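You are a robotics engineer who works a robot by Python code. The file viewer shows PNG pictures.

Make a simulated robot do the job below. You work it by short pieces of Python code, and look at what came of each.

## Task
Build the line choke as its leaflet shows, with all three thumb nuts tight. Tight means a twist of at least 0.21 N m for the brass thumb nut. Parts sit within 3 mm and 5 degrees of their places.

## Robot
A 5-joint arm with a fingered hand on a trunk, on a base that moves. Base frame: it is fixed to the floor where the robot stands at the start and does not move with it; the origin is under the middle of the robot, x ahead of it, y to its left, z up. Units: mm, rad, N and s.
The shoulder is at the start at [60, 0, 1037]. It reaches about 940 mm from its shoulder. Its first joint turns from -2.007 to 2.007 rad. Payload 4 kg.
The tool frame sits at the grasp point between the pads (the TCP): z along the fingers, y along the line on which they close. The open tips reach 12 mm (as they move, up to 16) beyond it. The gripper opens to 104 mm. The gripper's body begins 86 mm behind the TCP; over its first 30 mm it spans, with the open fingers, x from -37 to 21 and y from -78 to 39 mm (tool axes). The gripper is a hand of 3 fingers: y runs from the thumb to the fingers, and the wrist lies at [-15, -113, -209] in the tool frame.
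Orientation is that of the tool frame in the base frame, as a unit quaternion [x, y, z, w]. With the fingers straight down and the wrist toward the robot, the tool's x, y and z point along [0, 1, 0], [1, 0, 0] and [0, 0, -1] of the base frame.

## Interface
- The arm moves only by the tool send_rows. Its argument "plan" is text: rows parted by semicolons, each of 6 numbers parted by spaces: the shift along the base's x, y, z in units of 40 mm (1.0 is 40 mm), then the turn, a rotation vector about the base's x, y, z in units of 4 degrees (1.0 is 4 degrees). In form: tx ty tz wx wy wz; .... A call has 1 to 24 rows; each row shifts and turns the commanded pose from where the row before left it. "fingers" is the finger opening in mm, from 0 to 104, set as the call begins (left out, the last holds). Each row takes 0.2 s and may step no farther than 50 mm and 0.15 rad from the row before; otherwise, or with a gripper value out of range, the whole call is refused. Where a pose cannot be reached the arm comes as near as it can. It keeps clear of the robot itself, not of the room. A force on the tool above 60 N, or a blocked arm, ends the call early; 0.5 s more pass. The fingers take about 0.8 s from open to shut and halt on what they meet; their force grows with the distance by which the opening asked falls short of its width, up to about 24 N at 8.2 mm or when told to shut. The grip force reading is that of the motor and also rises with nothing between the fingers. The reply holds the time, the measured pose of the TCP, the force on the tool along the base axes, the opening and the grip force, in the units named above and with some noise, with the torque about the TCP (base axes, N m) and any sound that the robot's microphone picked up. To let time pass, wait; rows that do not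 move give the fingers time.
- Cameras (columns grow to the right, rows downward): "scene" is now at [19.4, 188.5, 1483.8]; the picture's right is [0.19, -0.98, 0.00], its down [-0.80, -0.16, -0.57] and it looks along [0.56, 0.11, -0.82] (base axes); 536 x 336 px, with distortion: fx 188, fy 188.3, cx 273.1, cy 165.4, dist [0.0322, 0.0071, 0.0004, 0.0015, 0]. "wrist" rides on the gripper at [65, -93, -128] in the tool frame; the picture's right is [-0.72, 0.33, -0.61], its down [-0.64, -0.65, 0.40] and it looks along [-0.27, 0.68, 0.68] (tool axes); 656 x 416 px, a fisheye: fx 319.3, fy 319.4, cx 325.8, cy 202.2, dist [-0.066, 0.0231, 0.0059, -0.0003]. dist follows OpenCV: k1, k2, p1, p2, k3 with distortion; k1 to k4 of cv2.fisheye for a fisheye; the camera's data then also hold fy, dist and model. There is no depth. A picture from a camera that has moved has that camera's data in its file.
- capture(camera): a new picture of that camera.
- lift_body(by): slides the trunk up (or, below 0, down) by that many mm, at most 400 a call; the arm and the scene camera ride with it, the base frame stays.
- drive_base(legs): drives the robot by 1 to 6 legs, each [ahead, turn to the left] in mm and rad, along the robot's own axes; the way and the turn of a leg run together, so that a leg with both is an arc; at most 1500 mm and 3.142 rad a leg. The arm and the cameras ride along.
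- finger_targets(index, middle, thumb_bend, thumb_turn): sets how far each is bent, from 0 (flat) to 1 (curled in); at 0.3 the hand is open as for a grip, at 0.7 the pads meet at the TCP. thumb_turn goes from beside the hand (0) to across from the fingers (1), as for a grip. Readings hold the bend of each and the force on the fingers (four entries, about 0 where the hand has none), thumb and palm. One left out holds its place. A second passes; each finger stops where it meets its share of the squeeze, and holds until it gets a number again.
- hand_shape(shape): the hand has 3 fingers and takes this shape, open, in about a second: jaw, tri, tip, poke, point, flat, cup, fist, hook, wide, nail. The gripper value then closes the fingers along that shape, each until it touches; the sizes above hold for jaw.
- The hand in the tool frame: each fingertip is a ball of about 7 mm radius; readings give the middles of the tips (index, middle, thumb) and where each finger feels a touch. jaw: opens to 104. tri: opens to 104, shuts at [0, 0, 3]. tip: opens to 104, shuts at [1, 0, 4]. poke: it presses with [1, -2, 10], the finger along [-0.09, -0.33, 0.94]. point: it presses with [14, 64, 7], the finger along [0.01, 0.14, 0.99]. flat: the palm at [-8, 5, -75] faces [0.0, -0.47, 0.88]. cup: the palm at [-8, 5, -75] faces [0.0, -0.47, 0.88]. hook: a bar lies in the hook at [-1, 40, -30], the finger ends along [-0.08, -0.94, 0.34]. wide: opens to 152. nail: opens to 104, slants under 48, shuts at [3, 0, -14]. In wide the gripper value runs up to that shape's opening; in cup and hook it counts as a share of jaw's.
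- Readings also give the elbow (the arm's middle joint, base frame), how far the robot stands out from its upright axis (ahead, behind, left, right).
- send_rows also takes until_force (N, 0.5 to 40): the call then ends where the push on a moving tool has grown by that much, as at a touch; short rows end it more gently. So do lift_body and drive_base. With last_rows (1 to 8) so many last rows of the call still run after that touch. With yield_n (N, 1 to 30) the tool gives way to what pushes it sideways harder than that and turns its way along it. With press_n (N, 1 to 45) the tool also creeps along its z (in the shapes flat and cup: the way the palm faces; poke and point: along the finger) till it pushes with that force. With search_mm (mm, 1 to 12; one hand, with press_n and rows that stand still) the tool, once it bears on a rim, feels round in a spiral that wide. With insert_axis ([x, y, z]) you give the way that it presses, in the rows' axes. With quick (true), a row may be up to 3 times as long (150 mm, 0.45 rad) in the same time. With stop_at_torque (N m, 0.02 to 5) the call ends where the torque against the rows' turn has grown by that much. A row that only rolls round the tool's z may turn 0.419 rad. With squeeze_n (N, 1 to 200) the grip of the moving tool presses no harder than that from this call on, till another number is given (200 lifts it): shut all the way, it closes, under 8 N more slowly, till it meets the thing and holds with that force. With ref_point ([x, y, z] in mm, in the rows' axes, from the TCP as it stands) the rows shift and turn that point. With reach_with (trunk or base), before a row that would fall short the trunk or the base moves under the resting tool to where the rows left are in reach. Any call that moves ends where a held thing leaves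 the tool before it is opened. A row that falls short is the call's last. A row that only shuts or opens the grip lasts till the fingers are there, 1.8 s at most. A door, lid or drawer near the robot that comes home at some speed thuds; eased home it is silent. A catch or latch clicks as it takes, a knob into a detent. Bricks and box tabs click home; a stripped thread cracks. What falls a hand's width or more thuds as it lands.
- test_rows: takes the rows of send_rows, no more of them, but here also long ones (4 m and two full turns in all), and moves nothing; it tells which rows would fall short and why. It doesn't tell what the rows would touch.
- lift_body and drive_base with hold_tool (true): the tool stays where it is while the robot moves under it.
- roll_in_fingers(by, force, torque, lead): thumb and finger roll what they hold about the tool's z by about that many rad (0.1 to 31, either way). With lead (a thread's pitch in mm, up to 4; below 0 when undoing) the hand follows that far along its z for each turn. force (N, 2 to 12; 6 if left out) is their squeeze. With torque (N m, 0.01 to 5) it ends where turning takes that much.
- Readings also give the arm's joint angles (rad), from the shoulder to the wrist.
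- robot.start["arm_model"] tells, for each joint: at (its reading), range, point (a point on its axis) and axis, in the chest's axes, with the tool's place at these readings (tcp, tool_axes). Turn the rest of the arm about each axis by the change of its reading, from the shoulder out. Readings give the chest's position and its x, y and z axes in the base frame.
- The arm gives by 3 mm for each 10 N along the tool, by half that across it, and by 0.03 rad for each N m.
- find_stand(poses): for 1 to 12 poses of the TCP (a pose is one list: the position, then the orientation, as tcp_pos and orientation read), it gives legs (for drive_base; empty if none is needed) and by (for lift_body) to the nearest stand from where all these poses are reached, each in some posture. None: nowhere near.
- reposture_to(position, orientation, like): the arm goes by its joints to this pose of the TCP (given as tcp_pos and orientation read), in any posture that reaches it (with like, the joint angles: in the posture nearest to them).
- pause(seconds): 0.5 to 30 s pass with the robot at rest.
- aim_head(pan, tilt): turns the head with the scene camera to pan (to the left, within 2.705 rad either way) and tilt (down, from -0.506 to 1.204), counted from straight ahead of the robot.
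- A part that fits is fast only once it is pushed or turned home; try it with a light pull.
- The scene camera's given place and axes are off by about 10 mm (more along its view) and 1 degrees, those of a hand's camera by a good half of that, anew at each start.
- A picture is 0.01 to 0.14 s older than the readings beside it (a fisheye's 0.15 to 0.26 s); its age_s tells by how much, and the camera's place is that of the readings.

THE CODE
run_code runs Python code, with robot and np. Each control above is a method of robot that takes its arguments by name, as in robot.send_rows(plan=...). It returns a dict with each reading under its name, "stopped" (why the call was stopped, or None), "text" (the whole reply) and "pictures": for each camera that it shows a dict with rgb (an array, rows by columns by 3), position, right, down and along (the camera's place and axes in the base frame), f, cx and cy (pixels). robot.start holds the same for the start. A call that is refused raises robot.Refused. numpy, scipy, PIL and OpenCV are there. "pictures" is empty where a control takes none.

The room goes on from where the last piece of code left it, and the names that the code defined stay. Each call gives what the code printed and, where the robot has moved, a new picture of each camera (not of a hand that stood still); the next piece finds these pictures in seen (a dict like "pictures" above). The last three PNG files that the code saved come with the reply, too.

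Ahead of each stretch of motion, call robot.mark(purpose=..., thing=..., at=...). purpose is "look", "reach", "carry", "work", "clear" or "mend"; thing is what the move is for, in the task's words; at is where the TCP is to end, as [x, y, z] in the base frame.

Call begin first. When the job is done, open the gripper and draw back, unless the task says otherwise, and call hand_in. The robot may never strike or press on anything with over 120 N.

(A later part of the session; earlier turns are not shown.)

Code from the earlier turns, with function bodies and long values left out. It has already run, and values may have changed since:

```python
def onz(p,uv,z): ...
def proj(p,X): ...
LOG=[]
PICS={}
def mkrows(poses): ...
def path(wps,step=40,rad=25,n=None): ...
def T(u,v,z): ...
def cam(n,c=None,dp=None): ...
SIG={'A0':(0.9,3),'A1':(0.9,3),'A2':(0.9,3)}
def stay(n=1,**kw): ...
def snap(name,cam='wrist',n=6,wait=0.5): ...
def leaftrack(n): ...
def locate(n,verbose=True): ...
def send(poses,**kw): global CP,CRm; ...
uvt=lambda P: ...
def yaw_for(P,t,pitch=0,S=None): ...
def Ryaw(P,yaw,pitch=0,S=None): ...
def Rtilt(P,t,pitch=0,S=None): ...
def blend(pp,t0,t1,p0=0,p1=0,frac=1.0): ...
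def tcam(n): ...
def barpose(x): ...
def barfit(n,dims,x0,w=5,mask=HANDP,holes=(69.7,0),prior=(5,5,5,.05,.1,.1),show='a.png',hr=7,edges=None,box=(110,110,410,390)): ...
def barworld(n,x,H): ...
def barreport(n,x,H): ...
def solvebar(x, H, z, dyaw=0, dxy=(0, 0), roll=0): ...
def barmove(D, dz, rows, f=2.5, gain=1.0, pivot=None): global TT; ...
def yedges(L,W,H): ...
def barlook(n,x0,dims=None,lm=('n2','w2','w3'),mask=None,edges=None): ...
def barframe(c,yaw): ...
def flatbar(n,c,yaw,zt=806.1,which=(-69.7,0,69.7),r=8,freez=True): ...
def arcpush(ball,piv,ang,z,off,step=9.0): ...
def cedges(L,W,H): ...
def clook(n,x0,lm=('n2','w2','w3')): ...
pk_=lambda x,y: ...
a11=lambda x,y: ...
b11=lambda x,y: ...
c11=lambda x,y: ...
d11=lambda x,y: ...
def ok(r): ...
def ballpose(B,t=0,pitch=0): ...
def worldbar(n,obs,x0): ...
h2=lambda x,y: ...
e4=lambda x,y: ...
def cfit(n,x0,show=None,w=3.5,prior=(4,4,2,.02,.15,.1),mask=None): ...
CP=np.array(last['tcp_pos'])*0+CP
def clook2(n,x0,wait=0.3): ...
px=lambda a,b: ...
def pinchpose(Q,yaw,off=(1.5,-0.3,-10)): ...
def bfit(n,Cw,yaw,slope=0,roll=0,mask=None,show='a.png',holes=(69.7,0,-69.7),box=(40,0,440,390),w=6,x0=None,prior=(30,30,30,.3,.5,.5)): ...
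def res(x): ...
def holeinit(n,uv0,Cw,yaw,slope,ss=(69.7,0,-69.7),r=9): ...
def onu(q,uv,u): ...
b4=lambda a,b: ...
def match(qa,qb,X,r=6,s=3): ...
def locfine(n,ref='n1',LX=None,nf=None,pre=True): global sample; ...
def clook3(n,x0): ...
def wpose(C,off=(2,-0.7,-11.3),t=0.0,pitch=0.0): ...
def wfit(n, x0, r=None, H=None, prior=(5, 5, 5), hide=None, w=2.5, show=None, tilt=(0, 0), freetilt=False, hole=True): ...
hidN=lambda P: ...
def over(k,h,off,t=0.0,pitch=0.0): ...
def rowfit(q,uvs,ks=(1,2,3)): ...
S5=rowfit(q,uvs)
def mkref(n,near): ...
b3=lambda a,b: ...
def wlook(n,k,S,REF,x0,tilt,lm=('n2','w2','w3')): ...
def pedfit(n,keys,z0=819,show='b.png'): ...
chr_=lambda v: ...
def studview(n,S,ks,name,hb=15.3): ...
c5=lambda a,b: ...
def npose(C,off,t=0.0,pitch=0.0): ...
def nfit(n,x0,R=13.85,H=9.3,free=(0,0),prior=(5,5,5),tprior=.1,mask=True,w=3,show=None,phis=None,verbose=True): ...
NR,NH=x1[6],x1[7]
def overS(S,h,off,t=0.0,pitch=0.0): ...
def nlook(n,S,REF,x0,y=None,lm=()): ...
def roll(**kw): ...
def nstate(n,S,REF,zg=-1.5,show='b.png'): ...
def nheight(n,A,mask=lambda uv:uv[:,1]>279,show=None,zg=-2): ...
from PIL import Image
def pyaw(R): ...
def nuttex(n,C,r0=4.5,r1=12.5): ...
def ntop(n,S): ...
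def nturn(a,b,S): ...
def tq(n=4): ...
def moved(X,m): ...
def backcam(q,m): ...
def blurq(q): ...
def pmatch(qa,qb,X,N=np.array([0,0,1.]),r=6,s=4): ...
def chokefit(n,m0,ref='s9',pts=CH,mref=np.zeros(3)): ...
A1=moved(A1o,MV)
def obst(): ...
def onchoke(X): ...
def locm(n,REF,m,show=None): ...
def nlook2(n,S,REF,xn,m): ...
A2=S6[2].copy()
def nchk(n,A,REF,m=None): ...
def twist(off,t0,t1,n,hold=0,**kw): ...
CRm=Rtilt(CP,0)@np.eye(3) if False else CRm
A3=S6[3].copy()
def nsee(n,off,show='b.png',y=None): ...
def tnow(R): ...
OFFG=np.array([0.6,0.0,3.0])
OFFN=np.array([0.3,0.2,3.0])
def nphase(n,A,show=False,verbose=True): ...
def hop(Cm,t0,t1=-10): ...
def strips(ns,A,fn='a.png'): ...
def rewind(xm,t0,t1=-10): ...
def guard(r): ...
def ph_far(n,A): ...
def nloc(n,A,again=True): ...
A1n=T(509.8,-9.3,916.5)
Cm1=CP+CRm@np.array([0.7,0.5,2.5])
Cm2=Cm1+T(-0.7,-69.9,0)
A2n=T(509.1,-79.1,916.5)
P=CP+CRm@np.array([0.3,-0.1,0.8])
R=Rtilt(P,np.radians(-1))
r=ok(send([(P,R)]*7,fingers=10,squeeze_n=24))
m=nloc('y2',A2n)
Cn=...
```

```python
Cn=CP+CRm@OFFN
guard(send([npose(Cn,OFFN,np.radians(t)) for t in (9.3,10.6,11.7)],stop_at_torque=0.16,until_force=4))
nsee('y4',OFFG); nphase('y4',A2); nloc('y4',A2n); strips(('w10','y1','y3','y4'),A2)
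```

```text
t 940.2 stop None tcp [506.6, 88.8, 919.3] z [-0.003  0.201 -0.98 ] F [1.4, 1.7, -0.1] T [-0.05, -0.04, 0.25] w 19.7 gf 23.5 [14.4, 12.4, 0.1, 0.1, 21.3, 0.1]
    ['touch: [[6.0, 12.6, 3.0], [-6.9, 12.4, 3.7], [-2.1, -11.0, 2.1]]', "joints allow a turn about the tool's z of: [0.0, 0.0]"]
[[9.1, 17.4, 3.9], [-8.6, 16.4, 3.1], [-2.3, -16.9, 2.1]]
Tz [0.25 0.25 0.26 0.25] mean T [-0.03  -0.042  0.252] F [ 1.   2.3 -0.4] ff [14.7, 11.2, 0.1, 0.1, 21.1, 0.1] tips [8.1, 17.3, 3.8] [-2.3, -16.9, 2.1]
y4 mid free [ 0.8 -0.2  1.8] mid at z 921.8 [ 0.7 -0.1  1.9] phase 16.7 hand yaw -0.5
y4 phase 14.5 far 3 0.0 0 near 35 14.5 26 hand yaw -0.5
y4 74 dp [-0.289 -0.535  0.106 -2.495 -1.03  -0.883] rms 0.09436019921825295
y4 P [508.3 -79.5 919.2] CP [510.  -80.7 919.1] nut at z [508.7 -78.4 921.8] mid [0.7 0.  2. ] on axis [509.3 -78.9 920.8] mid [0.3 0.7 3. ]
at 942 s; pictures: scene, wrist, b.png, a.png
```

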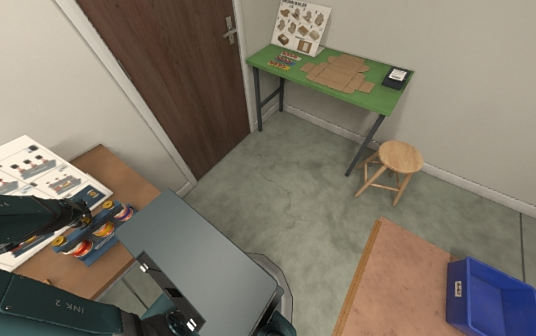

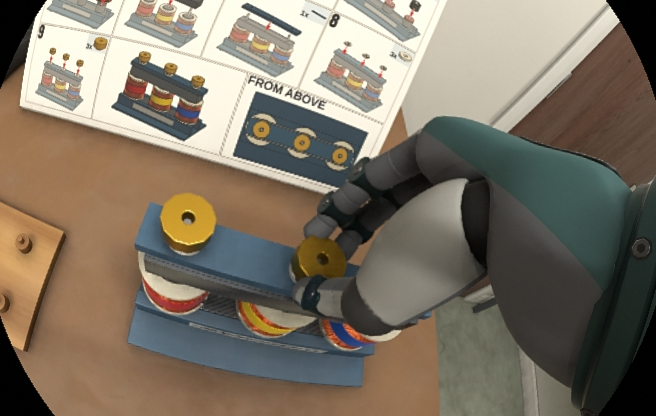

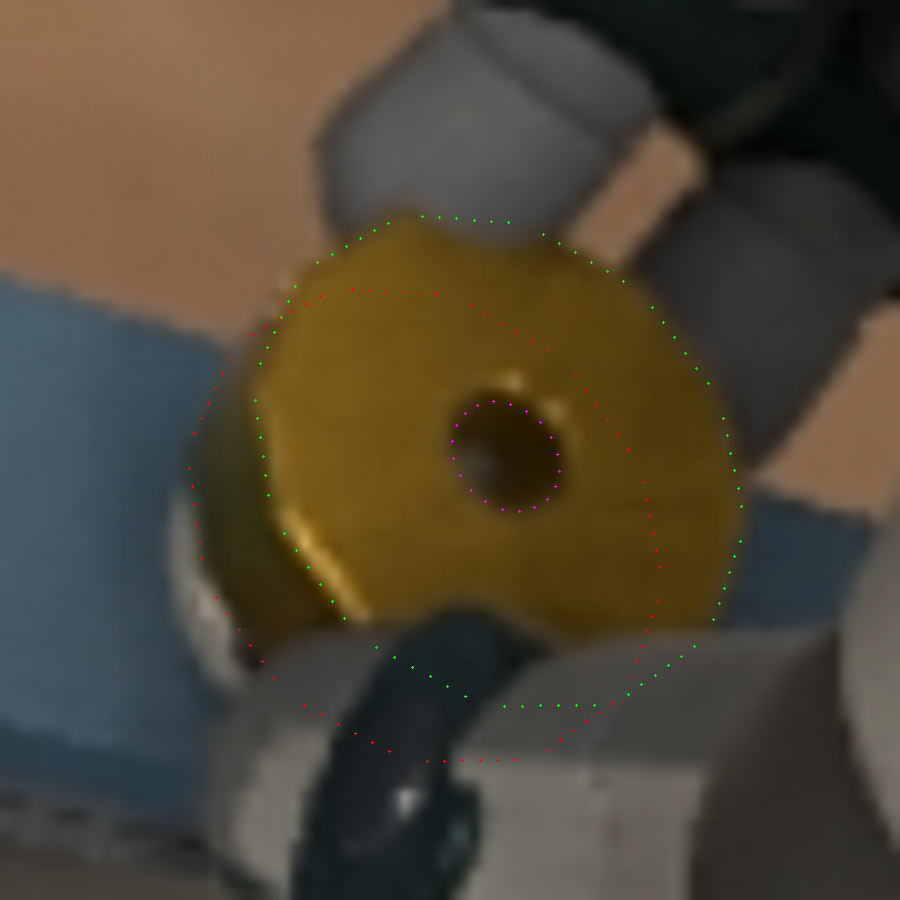

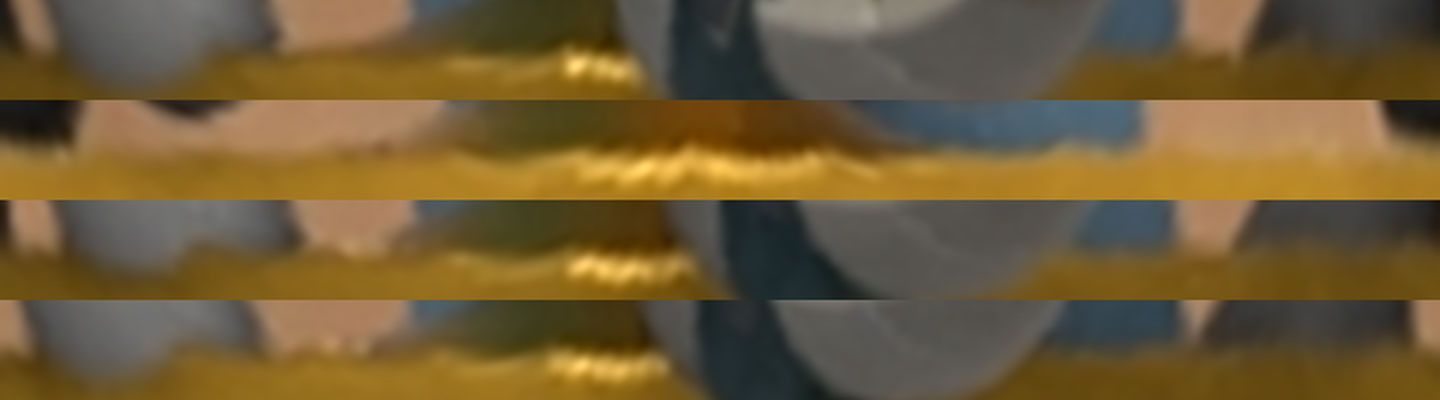

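```python
Cn=CP+CRm@OFFN
guard(send([npose(Cn,OFFN,np.radians(t)) for t in (13,14.2)],stop_at_torque=0.12,until_force=3.5))
nsee('y5',OFFG); nphase('y5',A2); nloc('y5',A2n); strips(('w10','y3','y4','y5'),A2)
```

```text
t 942.5 stop None tcp [506.6, 88.7, 919.1] z [ 0.008  0.244 -0.97 ] F [-0.2, 2.2, 0.3] T [-0.08, -0.07, 0.29] w 20.3 gf 23.8 [14.8, 11.4, 0.1, 0.0, 22.3, 0.1]
    ['touch: [[5.2, 12.7, 2.8], [-7.9, 13.2, 3.9], [-0.9, -12.3, 1.8]]', "joints allow a turn about the tool's z of: [0.0, 0.0]"]
[[8.1, 17.3, 3.8], [-9.7, 17.0, 2.8], [-2.3, -16.9, 2.1]]
Tz [0.29 0.25 0.23 0.21] mean T [-0.06  -0.03   0.245] F [-0.4 -0.2  0.1] ff [12.2, 11.1, 0.0, 0.0, 21.7, 0.1] tips [10.3, 15.8, 3.7] [-0.1, -16.8, 1.1]
y5 mid free [ 1.1 -0.2  1.7] mid at z 921.8 [0.5 0.7 2.8] phase 15.7 hand yaw -3.8
y5 phase 16.5 far 8 0.0 0 near 24 16.5 11 hand yaw -3.8
y5 78 dp [-0.182 -0.515 -0.849 -1.292  0.546 -1.074] rms 0.11751821372283942
y5 P [508.1 -79.7 919.1] CP [509.9 -80.8 919. ] nut at z [508.7 -78.5 921.8] mid [0.9 0.1 2.1] on axis [509.2 -78.9 920.9] mid [0.5 0.7 2.9]
at 944 s; pictures: scene, wrist, b.png, a.png
```

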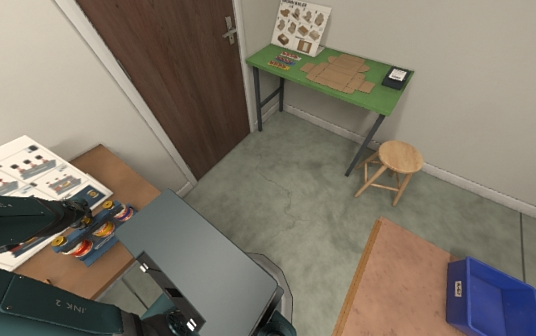

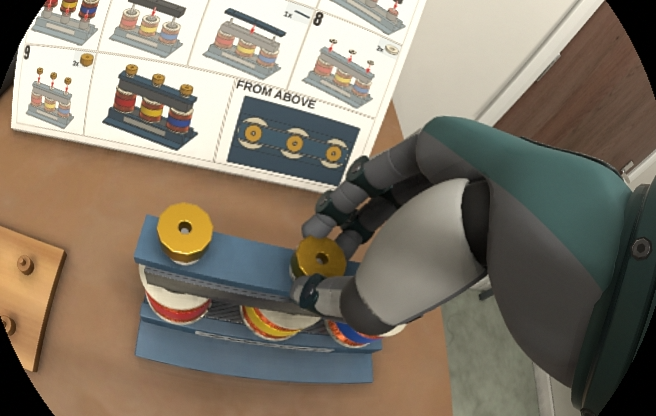

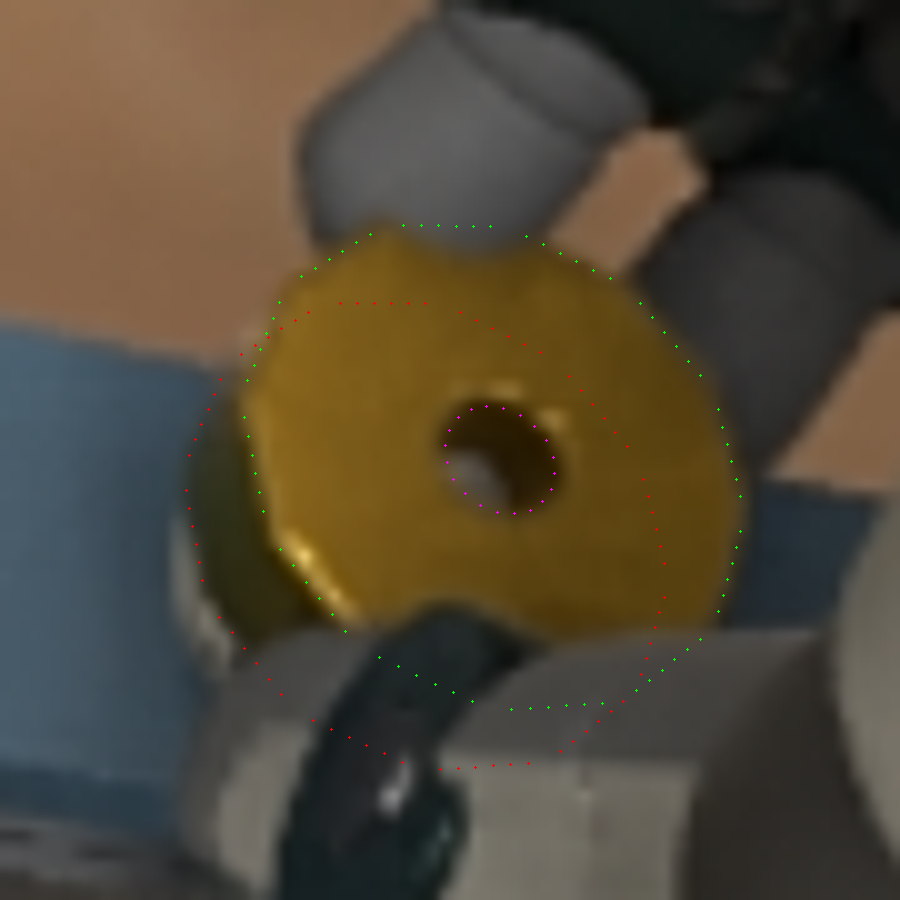

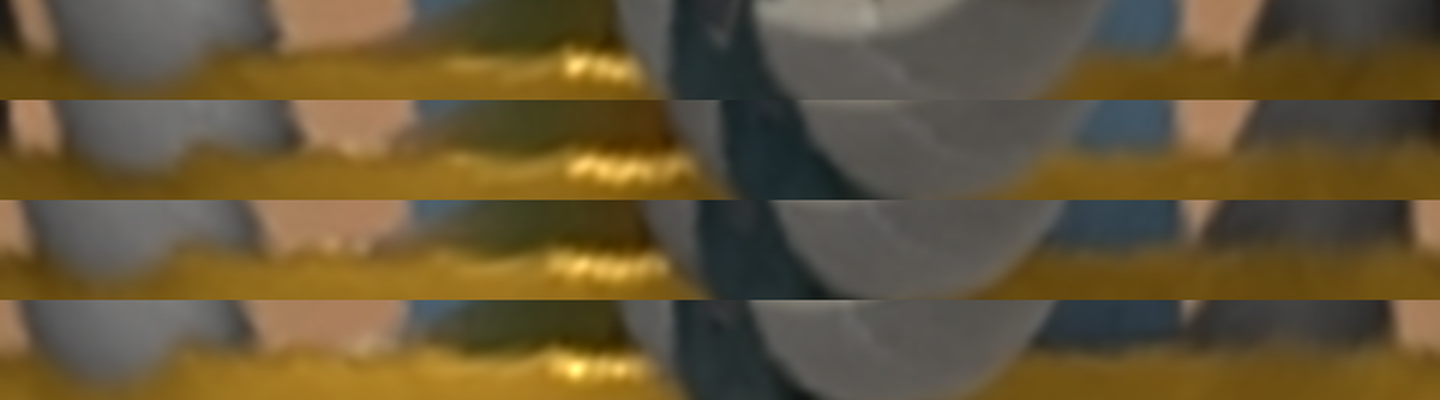

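```python
Cm2=CP+CRm@np.array([0.7,0.4,2.5]); Cm3=Cm2+T(-1.2,-69.6,0); print(uvt(Cm2),uvt(Cm3))
hop(Cm3+T(0,-0.3,-0.3),14.2,-4)
A3n=T(508.0,-148.6,916.5)
nsee('z1',OFFG); nphase('z1',A3); m=nloc('z1',A3n); print('nut1 phase',ph_far('z1',A1),'nut2 phase',ph_far('z1',A2))
```

```text
[510.8 -79.8 916.8] [ 509.6 -149.4  916.8]
t 945.1 stop None tcp [509.2, 86.2, 920.2] z [ 0.015  0.249 -0.968] F [0.6, -0.6, -0.4] T [0.0, 0.0, 0.02] w 38.0 gf 0.1 [0.0, 0.0, 0.0, 0.0, 0.0, 0.0]
    ['mean force: [0.07, -0.33, -0.14]', "joints allow a turn about the tool's z of: [0.0, 0.0]"]
[[509.9, -80.8, 921.6], [509.9, -80.8, 928.0], [509.9, -81.2, 937.3], [509.9, -87.3, 943.7], [509.9, -96.7, 944.1], [509.8, -106.0, 944.2], [509.7, -115.4, 944.3], [509.7, -124.8, 944.3], [509.6, -134.1, 944.4], [509.6, -143.4, 944.1], [509.6, -149.7, 937.8], [509.6, -150.0, 928.5], [509.6, -150.0, 922.1], [509.6, -150.0, 919.5]]
t 948.4 stop None tcp [530.3, 19.5, 920.6] z [ 0.016 -0.064 -0.998] F [-0.8, 0.0, 0.0] T [0.01, -0.01, 0.0] w 38.5 gf 0.1 [0.0, 0.1, 0.0, 0.0, 0.1, 0.0]
    ['mean force: [0.2, -0.08, 0.12]', "joints allow a turn about the tool's z of: [0.0, 0.0]"]
z1 mid free [ 3.5 -1.   1.4] mid at z 921.8 [ 3.  -0.2  2.4] phase 20.8 hand yaw 13.0
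z1 phase 20.0 far 61 20.0 51 near 79 19.5 64 hand yaw 13.0
z1 30 dp [-0.435  0.514 -0.11  -0.533  0.788  2.199] rms 0.11030083413969398
z1 P [ 508.1 -151.4  919.8] CP [ 509.6 -150.   919.5] nut at z [ 508.  -148.5  921.8] mid [ 3.  -0.3  2.3] on axis [ 508.  -148.5  921.8] mid [ 3.  -0.3  2.3]
nut1 phase 4.1 nut2 phase 18.4
at 948 s; pictures: scene, wrist, b.png
```

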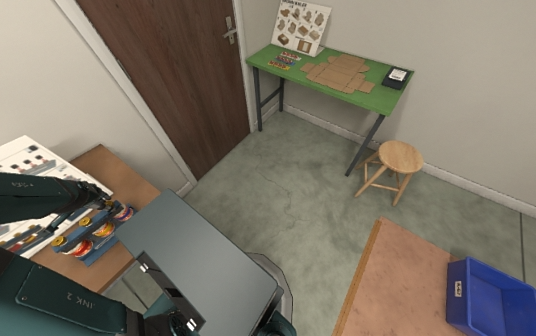

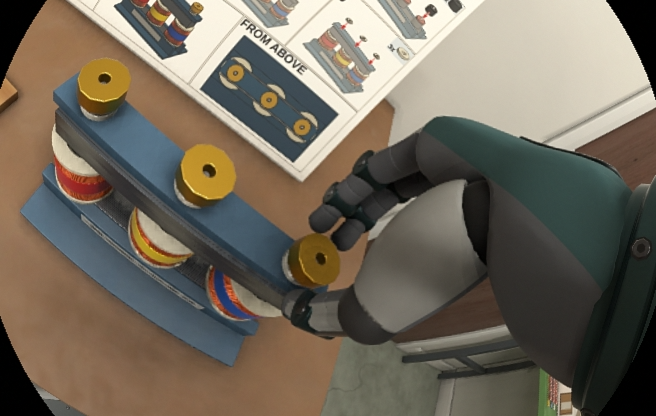

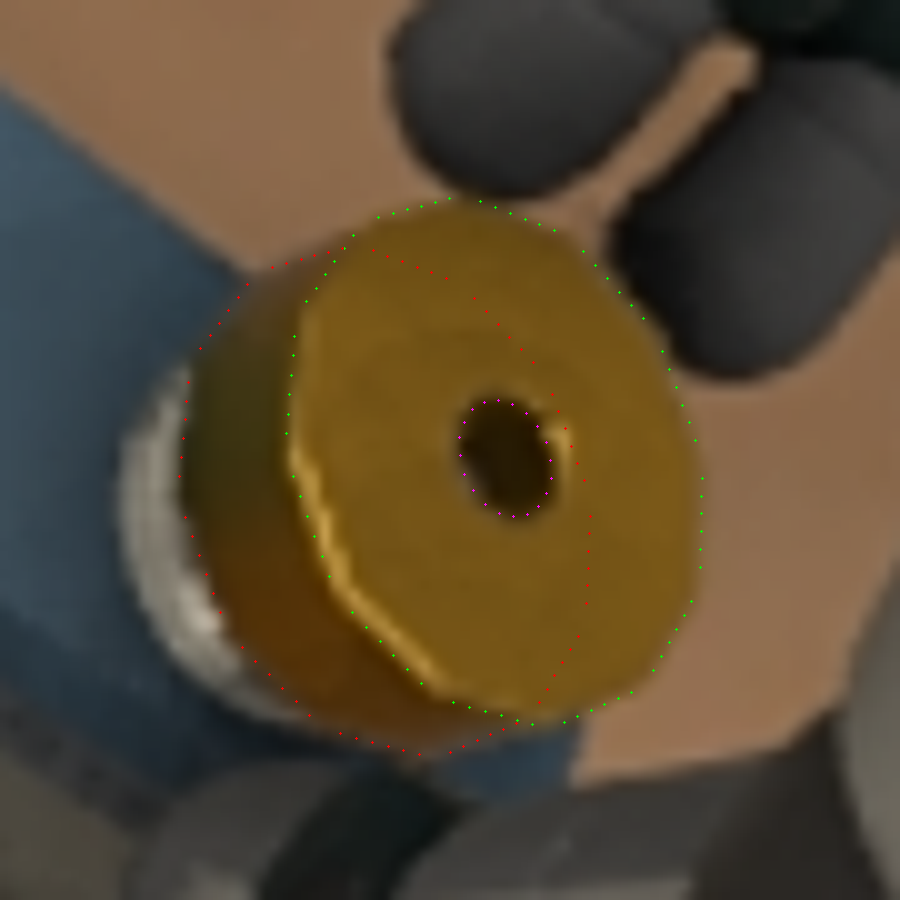

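```python
robot.mark(purpose='work',thing='brass thumb nut',at=CP.tolist())
P=CP+CRm@np.array([2.4,-0.5,-0.5]); R=Rtilt(P,np.radians(-4))
ok(send([(P,R)]))
r=ok(send([(P,R)]*6,fingers=10,squeeze_n=24)); print(r['fingertips'])
nsee('z2',OFFG); m=nloc('z2',A3n)
if np.linalg.norm(r['ft_force'])<4 and abs(m[0]-0.4)<1.4:
    Cn=CP+CRm@OFFN
    guard(send([npose(Cn-CRm[:,0]*0.04*(t+4),OFFN,np.radians(t)) for t in (-2.2,-0.4,1.4,3.2,5,6.2)],stop_at_torque=0.29,until_force=5))
    nsee('z3',OFFG); nphase('z3',A3); nloc('z3',A3n); strips(('v11','z1','z2','z3'),A3)
```

```text
t 949.1 stop None tcp [528.0, 22.1, 920.1] z [ 0.015 -0.065 -0.998] F [0.0, -0.4, 0.6] T [-0.01, 0.02, 0.01] w 38.5 gf 0.1 [0.1, 0.0, 0.1, 0.0, 0.0, 0.0]
    ["joints allow a turn about the tool's z of: [0.0, 0.0]"]
t 951.0 stop None tcp [529.4, 22.3, 919.5] z [ 0.015 -0.065 -0.998] F [-1.0, -0.2, 0.7] T [-0.05, 0.0, -0.04] w 21.1 gf 24.2 [9.7, 10.0, 0.1, 0.0, 20.1, 0.1]
    ['mean force: [-0.69, -0.03, 0.14]', 'touch: [[8.0, 11.9, 4.6], [-6.0, 12.8, 3.1], [-0.2, -13.0, 1.0]]', "joints allow a turn about the tool's z of: [0.0, 0.0]"]
[[9.2, 16.6, 4.5], [-9.1, 16.5, 2.9], [0.7, -16.4, 1.2]]
z2 mid free [ 1.3 -0.9  1.9] mid at z 921.8 [0.7 0.  3.2] phase 15.3 hand yaw 13.4
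z2 32 dp [-0.32   0.474 -0.115  0.778  1.207  0.768] rms 0.11699597017509367
z2 P [ 508.  -149.2  920.4] CP [ 509.3 -147.6  919.8] nut at z [ 508.  -148.6  921.8] mid [0.8 0.  3.1] on axis [ 508.  -148.6  921.8] mid [0.8 0.  3.1]
t 952.6 stop None tcp [527.5, 22.8, 919.9] z [-0.002  0.11  -0.994] F [-1.5, 0.8, -0.2] T [0.0, -0.02, 0.16] w 20.0 gf 23.8 [10.4, 12.1, 0.0, 0.1, 21.5, 0.0]
    ['touch: [[6.9, 12.2, 3.1], [-6.8, 12.4, 2.9], [-3.0, -12.9, 2.0]]', "joints allow a turn about the tool's z of: [0.0, 0.0]"]
[[10.4, 16.2, 4.0], [-9.1, 16.5, 2.9], [-2.5, -16.5, 1.8]]
Tz [0.16 0.16 0.19 0.21] mean T [-0.025 -0.008  0.18 ] F [-1.5  1.   0. ] ff [11.9, 11.5, 0.0, 0.1, 21.7, 0.0] tips [10.4, 16.2, 4.0] [-2.4, -16.8, 1.5]
z3 mid free [ 0.3 -0.4  1.8] mid at z 921.8 [-0.1  0.2  2.7] phase 19.0 hand yaw -1.0
z3 phase 19.5 far 24 19.5 14 near 44 28.5 11 hand yaw -1.0
z3 40 dp [-0.054  0.679 -0.426 -0.374  0.113 -0.518] rms 0.08787124904269275
z3 P [ 507.6 -148.6  919.6] CP [ 509.1 -148.4  919.8] nut at z [ 507.6 -148.2  921.8] mid [ 0.1 -0.1  2.3] on axis [ 508.  -148.6  921.1] mid [-0.3  0.4  3. ]
at 954 s; pictures: scene, wrist, b.png, a.png
```

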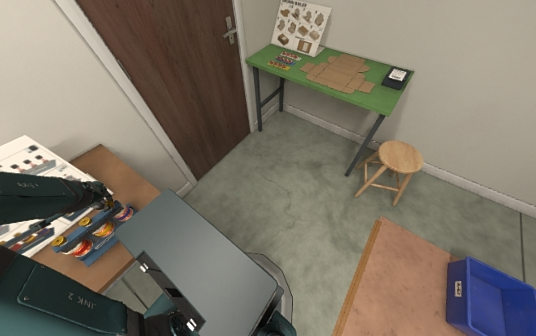

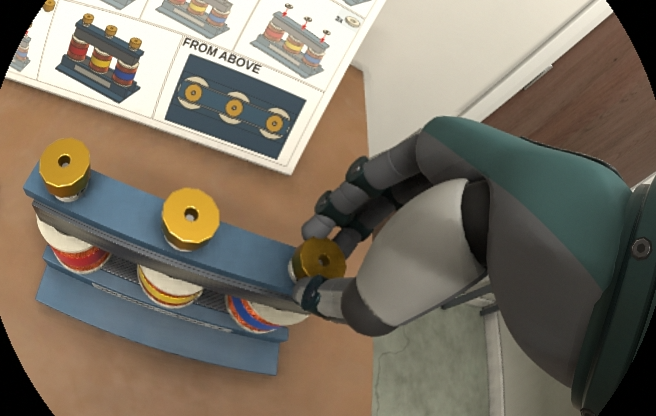

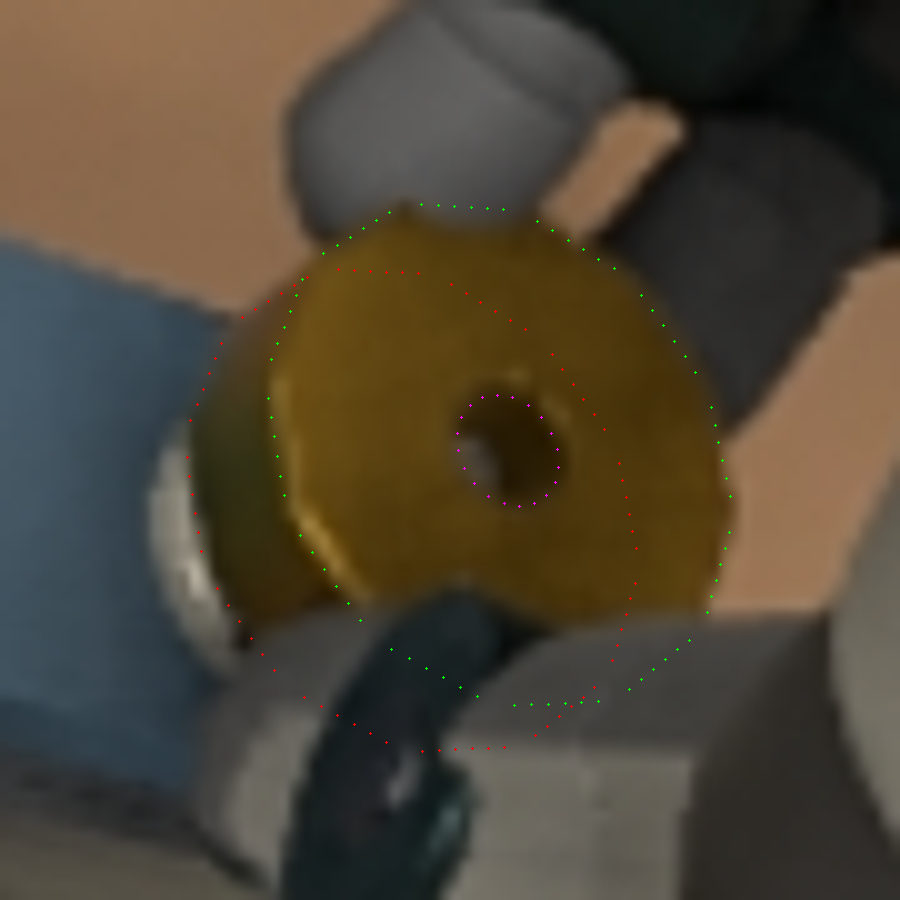

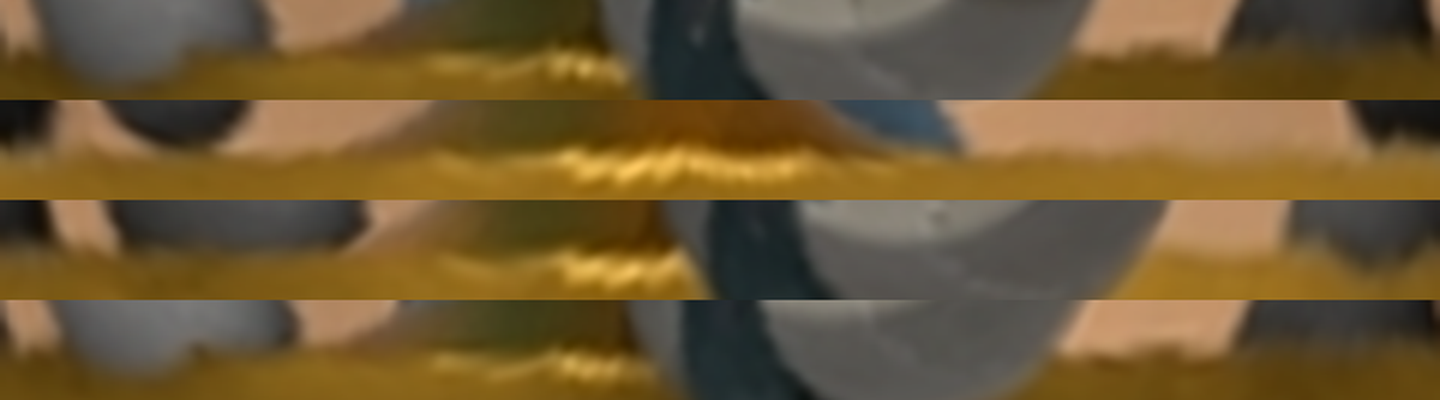

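```python
Cn=CP+CRm@OFFN
guard(send([npose(Cn,OFFN,np.radians(t)) for t in (7.5,8.8,9.9)],stop_at_torque=0.15,until_force=4))
nsee('z4',OFFG); nphase('z4',A3); nloc('z4',A3n); strips(('v11','z1','z3','z4'),A3)
```

```text
t 955.0 stop None tcp [527.4, 22.8, 920.2] z [ 0.015  0.171 -0.985] F [0.3, -2.1, 0.8] T [-0.06, -0.03, 0.22] w 19.7 gf 24.0 [11.8, 12.4, 0.0, 0.1, 21.1, 0.1]
    ['touch: [[6.8, 11.4, 2.0], [-7.3, 14.7, 3.6], [-0.6, -12.6, 2.8]]', "joints allow a turn about the tool's z of: [0.0, 0.0]"]
[[10.4, 16.2, 4.0], [-8.8, 17.9, 3.5], [-0.8, -16.9, 2.2]]
Tz [0.22 0.26 0.27 0.28] mean T [-0.06  -0.018  0.258] F [-0.2 -1.7 -0.2] ff [14.1, 12.3, 0.0, 0.0, 21.9, 0.0] tips [8.3, 16.2, 3.1] [1.2, -16.7, 1.9]
z4 mid free [-0.3 -0.4  2.1] mid at z 921.8 [-0.4 -0.2  2.4] phase 13.7 hand yaw -5.9
z4 phase 29.5 far 21 5.5 8 near 45 0.0 26 hand yaw -5.9
z4 42 dp [ 0.253 -0.322  0.318  0.427 -0.655 -1.445] rms 0.09198101574870932
z4 P [ 507.6 -148.1  920.1] CP [ 508.9 -148.6  919.8] nut at z [ 507.6 -148.1  921.8] mid [-0.5  0.   2.7] on axis [ 508.  -148.6  921. ] mid [-0.9  0.6  3.5]
at 957 s; pictures: scene, wrist, b.png, a.png
```

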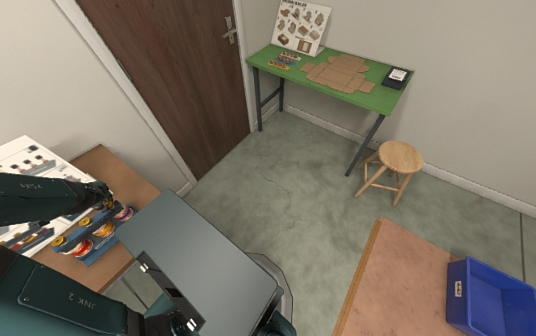

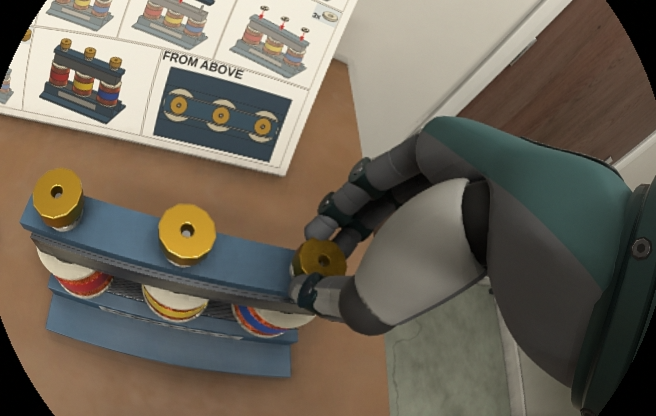

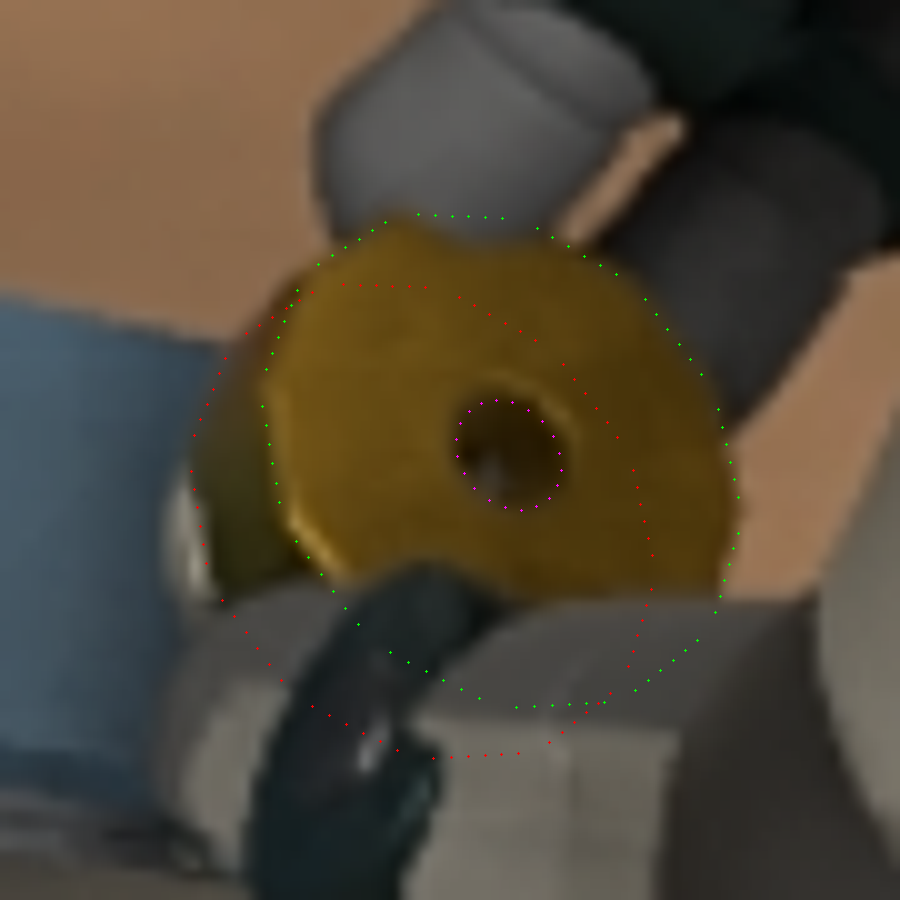

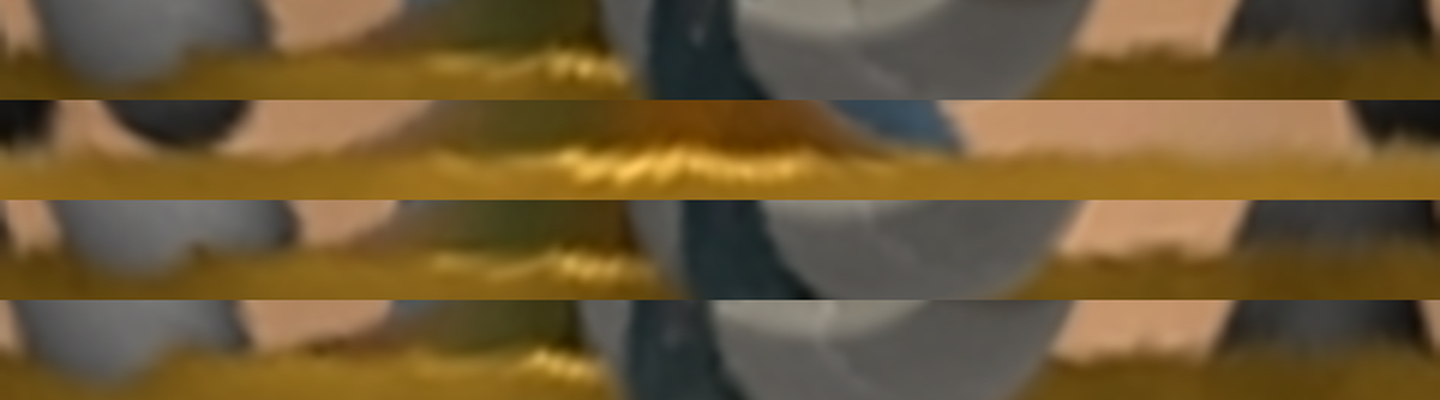

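```python
Pe=T(410,-150,985)
robot.mark(purpose='clear',thing='line choke',at=Pe.tolist())
ok(stay(2,fingers=40))
pp=path([CP+[0,0,48],Pe],step=18,rad=22); pp+=[pp[-1]]; n=len(pp)
ts=np.radians(9.9*np.clip(1-(np.arange(n)-1)/(n-3),0,1))
poses=[(p,Rtilt(p,t)) for p,t in zip(pp,ts)]
print([uvt(p).tolist() for p in pp]); print(robot.test_rows(plan=mkrows(poses))['text'])
ok(send(poses,fingers=60))
snap('end')
Image.fromarray(PICS['end']['rgb']).resize((1312,832),Image.LANCZOS).save('a.png')
q=cam('end'); c=proj(q,T(509,-79,870)).round().astype(int); print(c)
Image.fromarray(PICS['end']['rgb'][max(0,c[1]-110):c[1]+90,max(0,c[0]-130):c[0]+130]).resize((1300,1000),Image.LANCZOS).save('b.png')
```

```text
t 957.9 stop None tcp [528.7, 22.8, 919.8] z [ 0.017  0.175 -0.984] F [-0.2, -0.2, -0.5] T [0.03, 0.02, 0.02] w 41.9 gf 0.0 [0.0, 0.0, 0.0, 0.0, 0.0, 0.0]
    ['mean force: [0.1, -0.55, -0.81]', "joints allow a turn about the tool's z of: [0.0, 0.0]"]
[[508.9, -148.6, 928.1], [508.9, -148.6, 944.8], [505.2, -148.6, 960.8], [492.0, -148.8, 970.4], [475.7, -149.0, 973.6], [459.3, -149.3, 976.4], [442.8, -149.5, 979.3], [426.4, -149.8, 982.1], [415.5, -149.9, 984.0], [410.0, -150.0, 985.0], [410.0, -150.0, 985.0]]
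every row is in reach
fingertips at the last pose, as now bent (base frame): [[461.0, -1.0, 982.0], [463.0, -19.0, 983.0], [406.0, -15.0, 983.0]]
t 960.5 stop None tcp [435.7, -12.7, 986.4] z [-0.     0.003 -1.   ] F [0.9, -0.2, 0.8] T [-0.02, 0.01, 0.02] w 57.8 gf 0.1 [0.0, 0.0, 0.0, 0.0, 0.0, 0.1]
    ["joints allow a turn about the tool's z of: [0.0, 0.0]"]
[198 164]
at 961 s; pictures: scene, wrist, a.png, b.png
```

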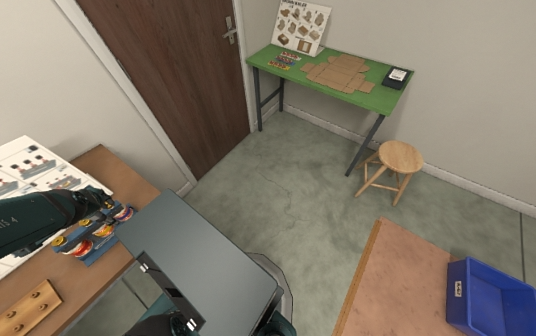

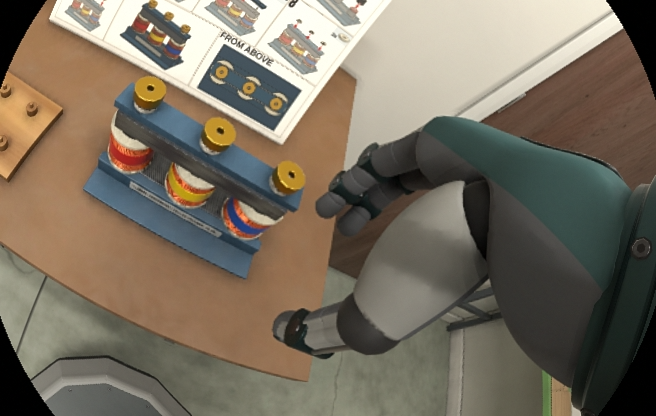

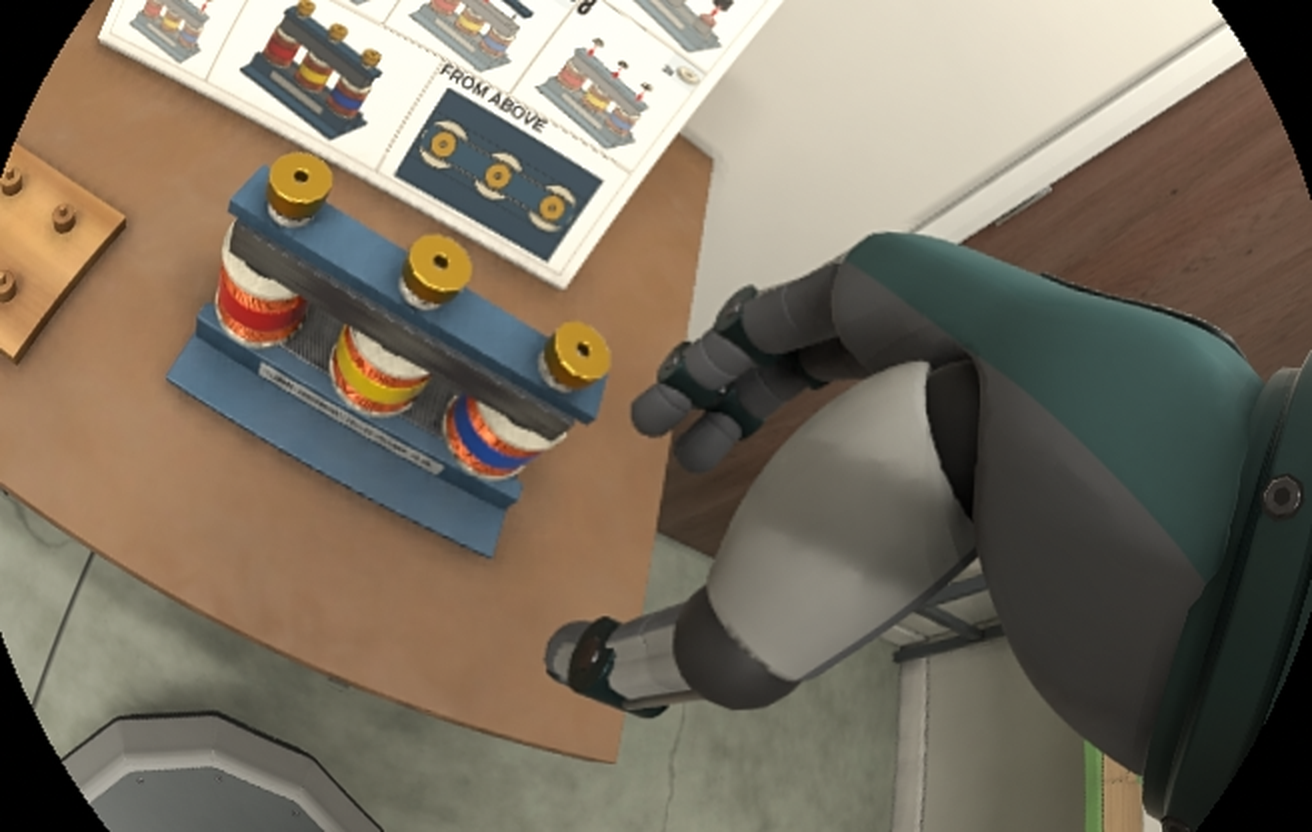

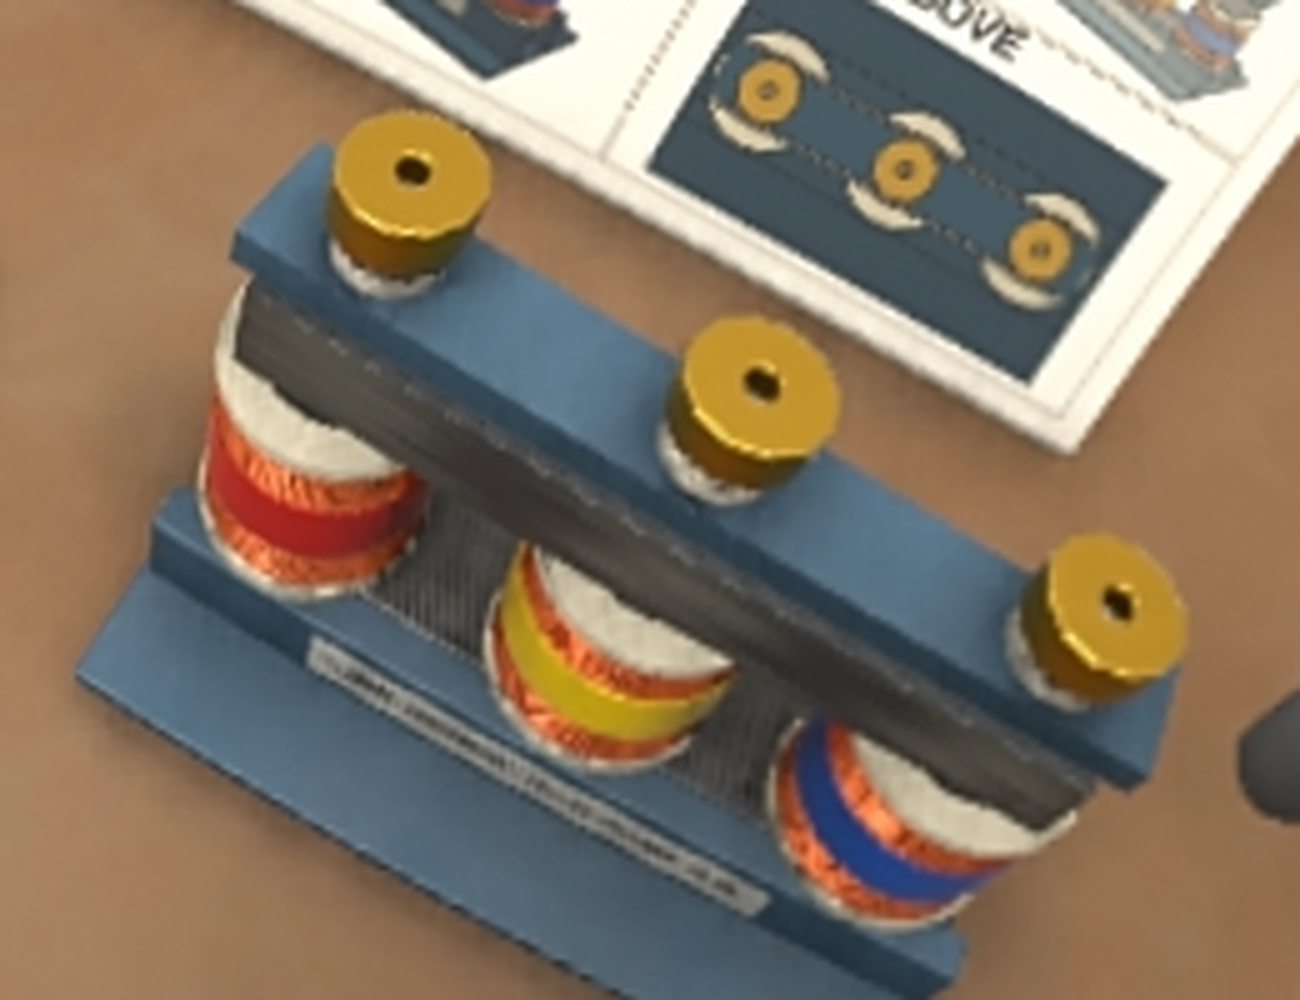

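```python
SIG['end']=(1.5,4.0); leaftrack('end'); locate('end'); q=cam('end')
for k,A in ((1,A1n),(2,A2n),(3,A3n)):
    x,N=nfit('end',q['R'].T@(np.r_[A[:2],921.8]-q['P']),NR,NH,prior=(3,3,3),tprior=.05,mask=False,verbose=False,w=3)
    d=q['R']@x[:3]+q['P']-q['position']; o=q['position']; Ca=o+d*(((A[:2]-o[:2])@d[:2])/(d[:2]@d[:2]))
    print('nut',k,'top',uvt(Ca),'tilt deg %.1f'%np.degrees(np.arccos((q['R']@N)[2])),'moved from first place by %.1f mm'%np.linalg.norm((Ca-S5[k])[:2]))
print([ (l['time_s'],l[k]) for l in LOG[-130:] for k in l if 'sound' in k or 'heard' in k])
print(max(np.linalg.norm(l['ft_force']) for l in LOG if 'ft_force' in l))
```

```text
end 50 dp [-0.426  0.959 -0.346 -1.66   0.067  3.092] rms 0.10785669529703489
nut 1 top [510.2 -10.5 921.2] tilt deg 15.5 moved from first place by 9.2 mm
nut 2 top [509.1 -78.9 922.5] tilt deg 1.4 moved from first place by 7.9 mm
nut 3 top [ 508.  -148.7  921. ] tilt deg 1.3 moved from first place by 8.0 mm
[]
22.035879832672894
at 961 s; pictures: none, as the robot has not moved
```

```python
for n in ('y4','y5','z3','z4','end'):
    q=cam(n); x0,N=nfit(n,q['R'].T@(np.r_[A1n[:2],921.8]-q['P']),NR,NH,prior=(3,3,3),tprior=.002,mask=False,verbose=False,w=2,show='a.png' if n=='end' else None)
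    x,N=nfit(n,x0[:3],NR,NH,prior=(3,3,3),tprior=.05,mask=False,verbose=False,w=1.8,phis=[x0[3]])
    print(n,uvt(onz(q,proj(tcam(n),x[:3]),921.8)),'tilt deg %.1f'%np.degrees(np.arccos((q['R']@N)[2])))
```

```text
y4 [510.1  -9.2 921.8] tilt deg 3.1
y5 [510.1  -9.1 921.8] tilt deg 2.3
z3 [509.7  -9.6 921.8] tilt deg 1.2
z4 [509.7  -9.4 921.8] tilt deg 1.1
end [510.3  -9.3 921.8] tilt deg 6.3
at 961 s; pictures: a.png
```

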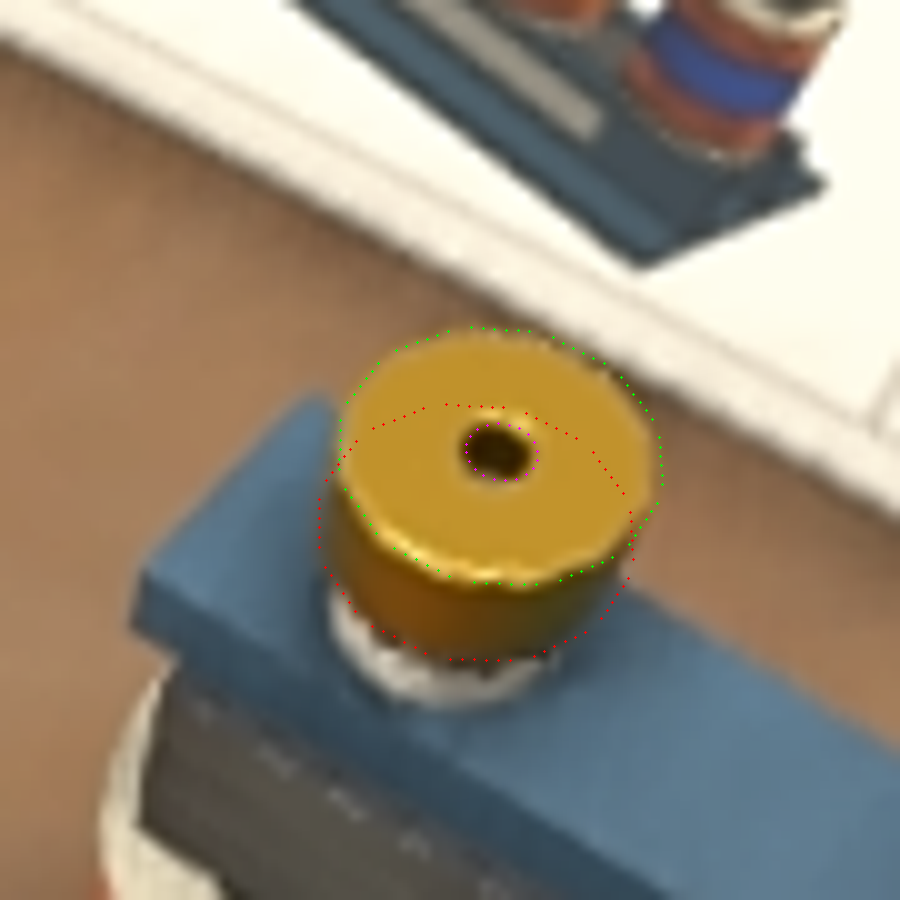

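Request:
hand_in()

```text
Handed in.
```

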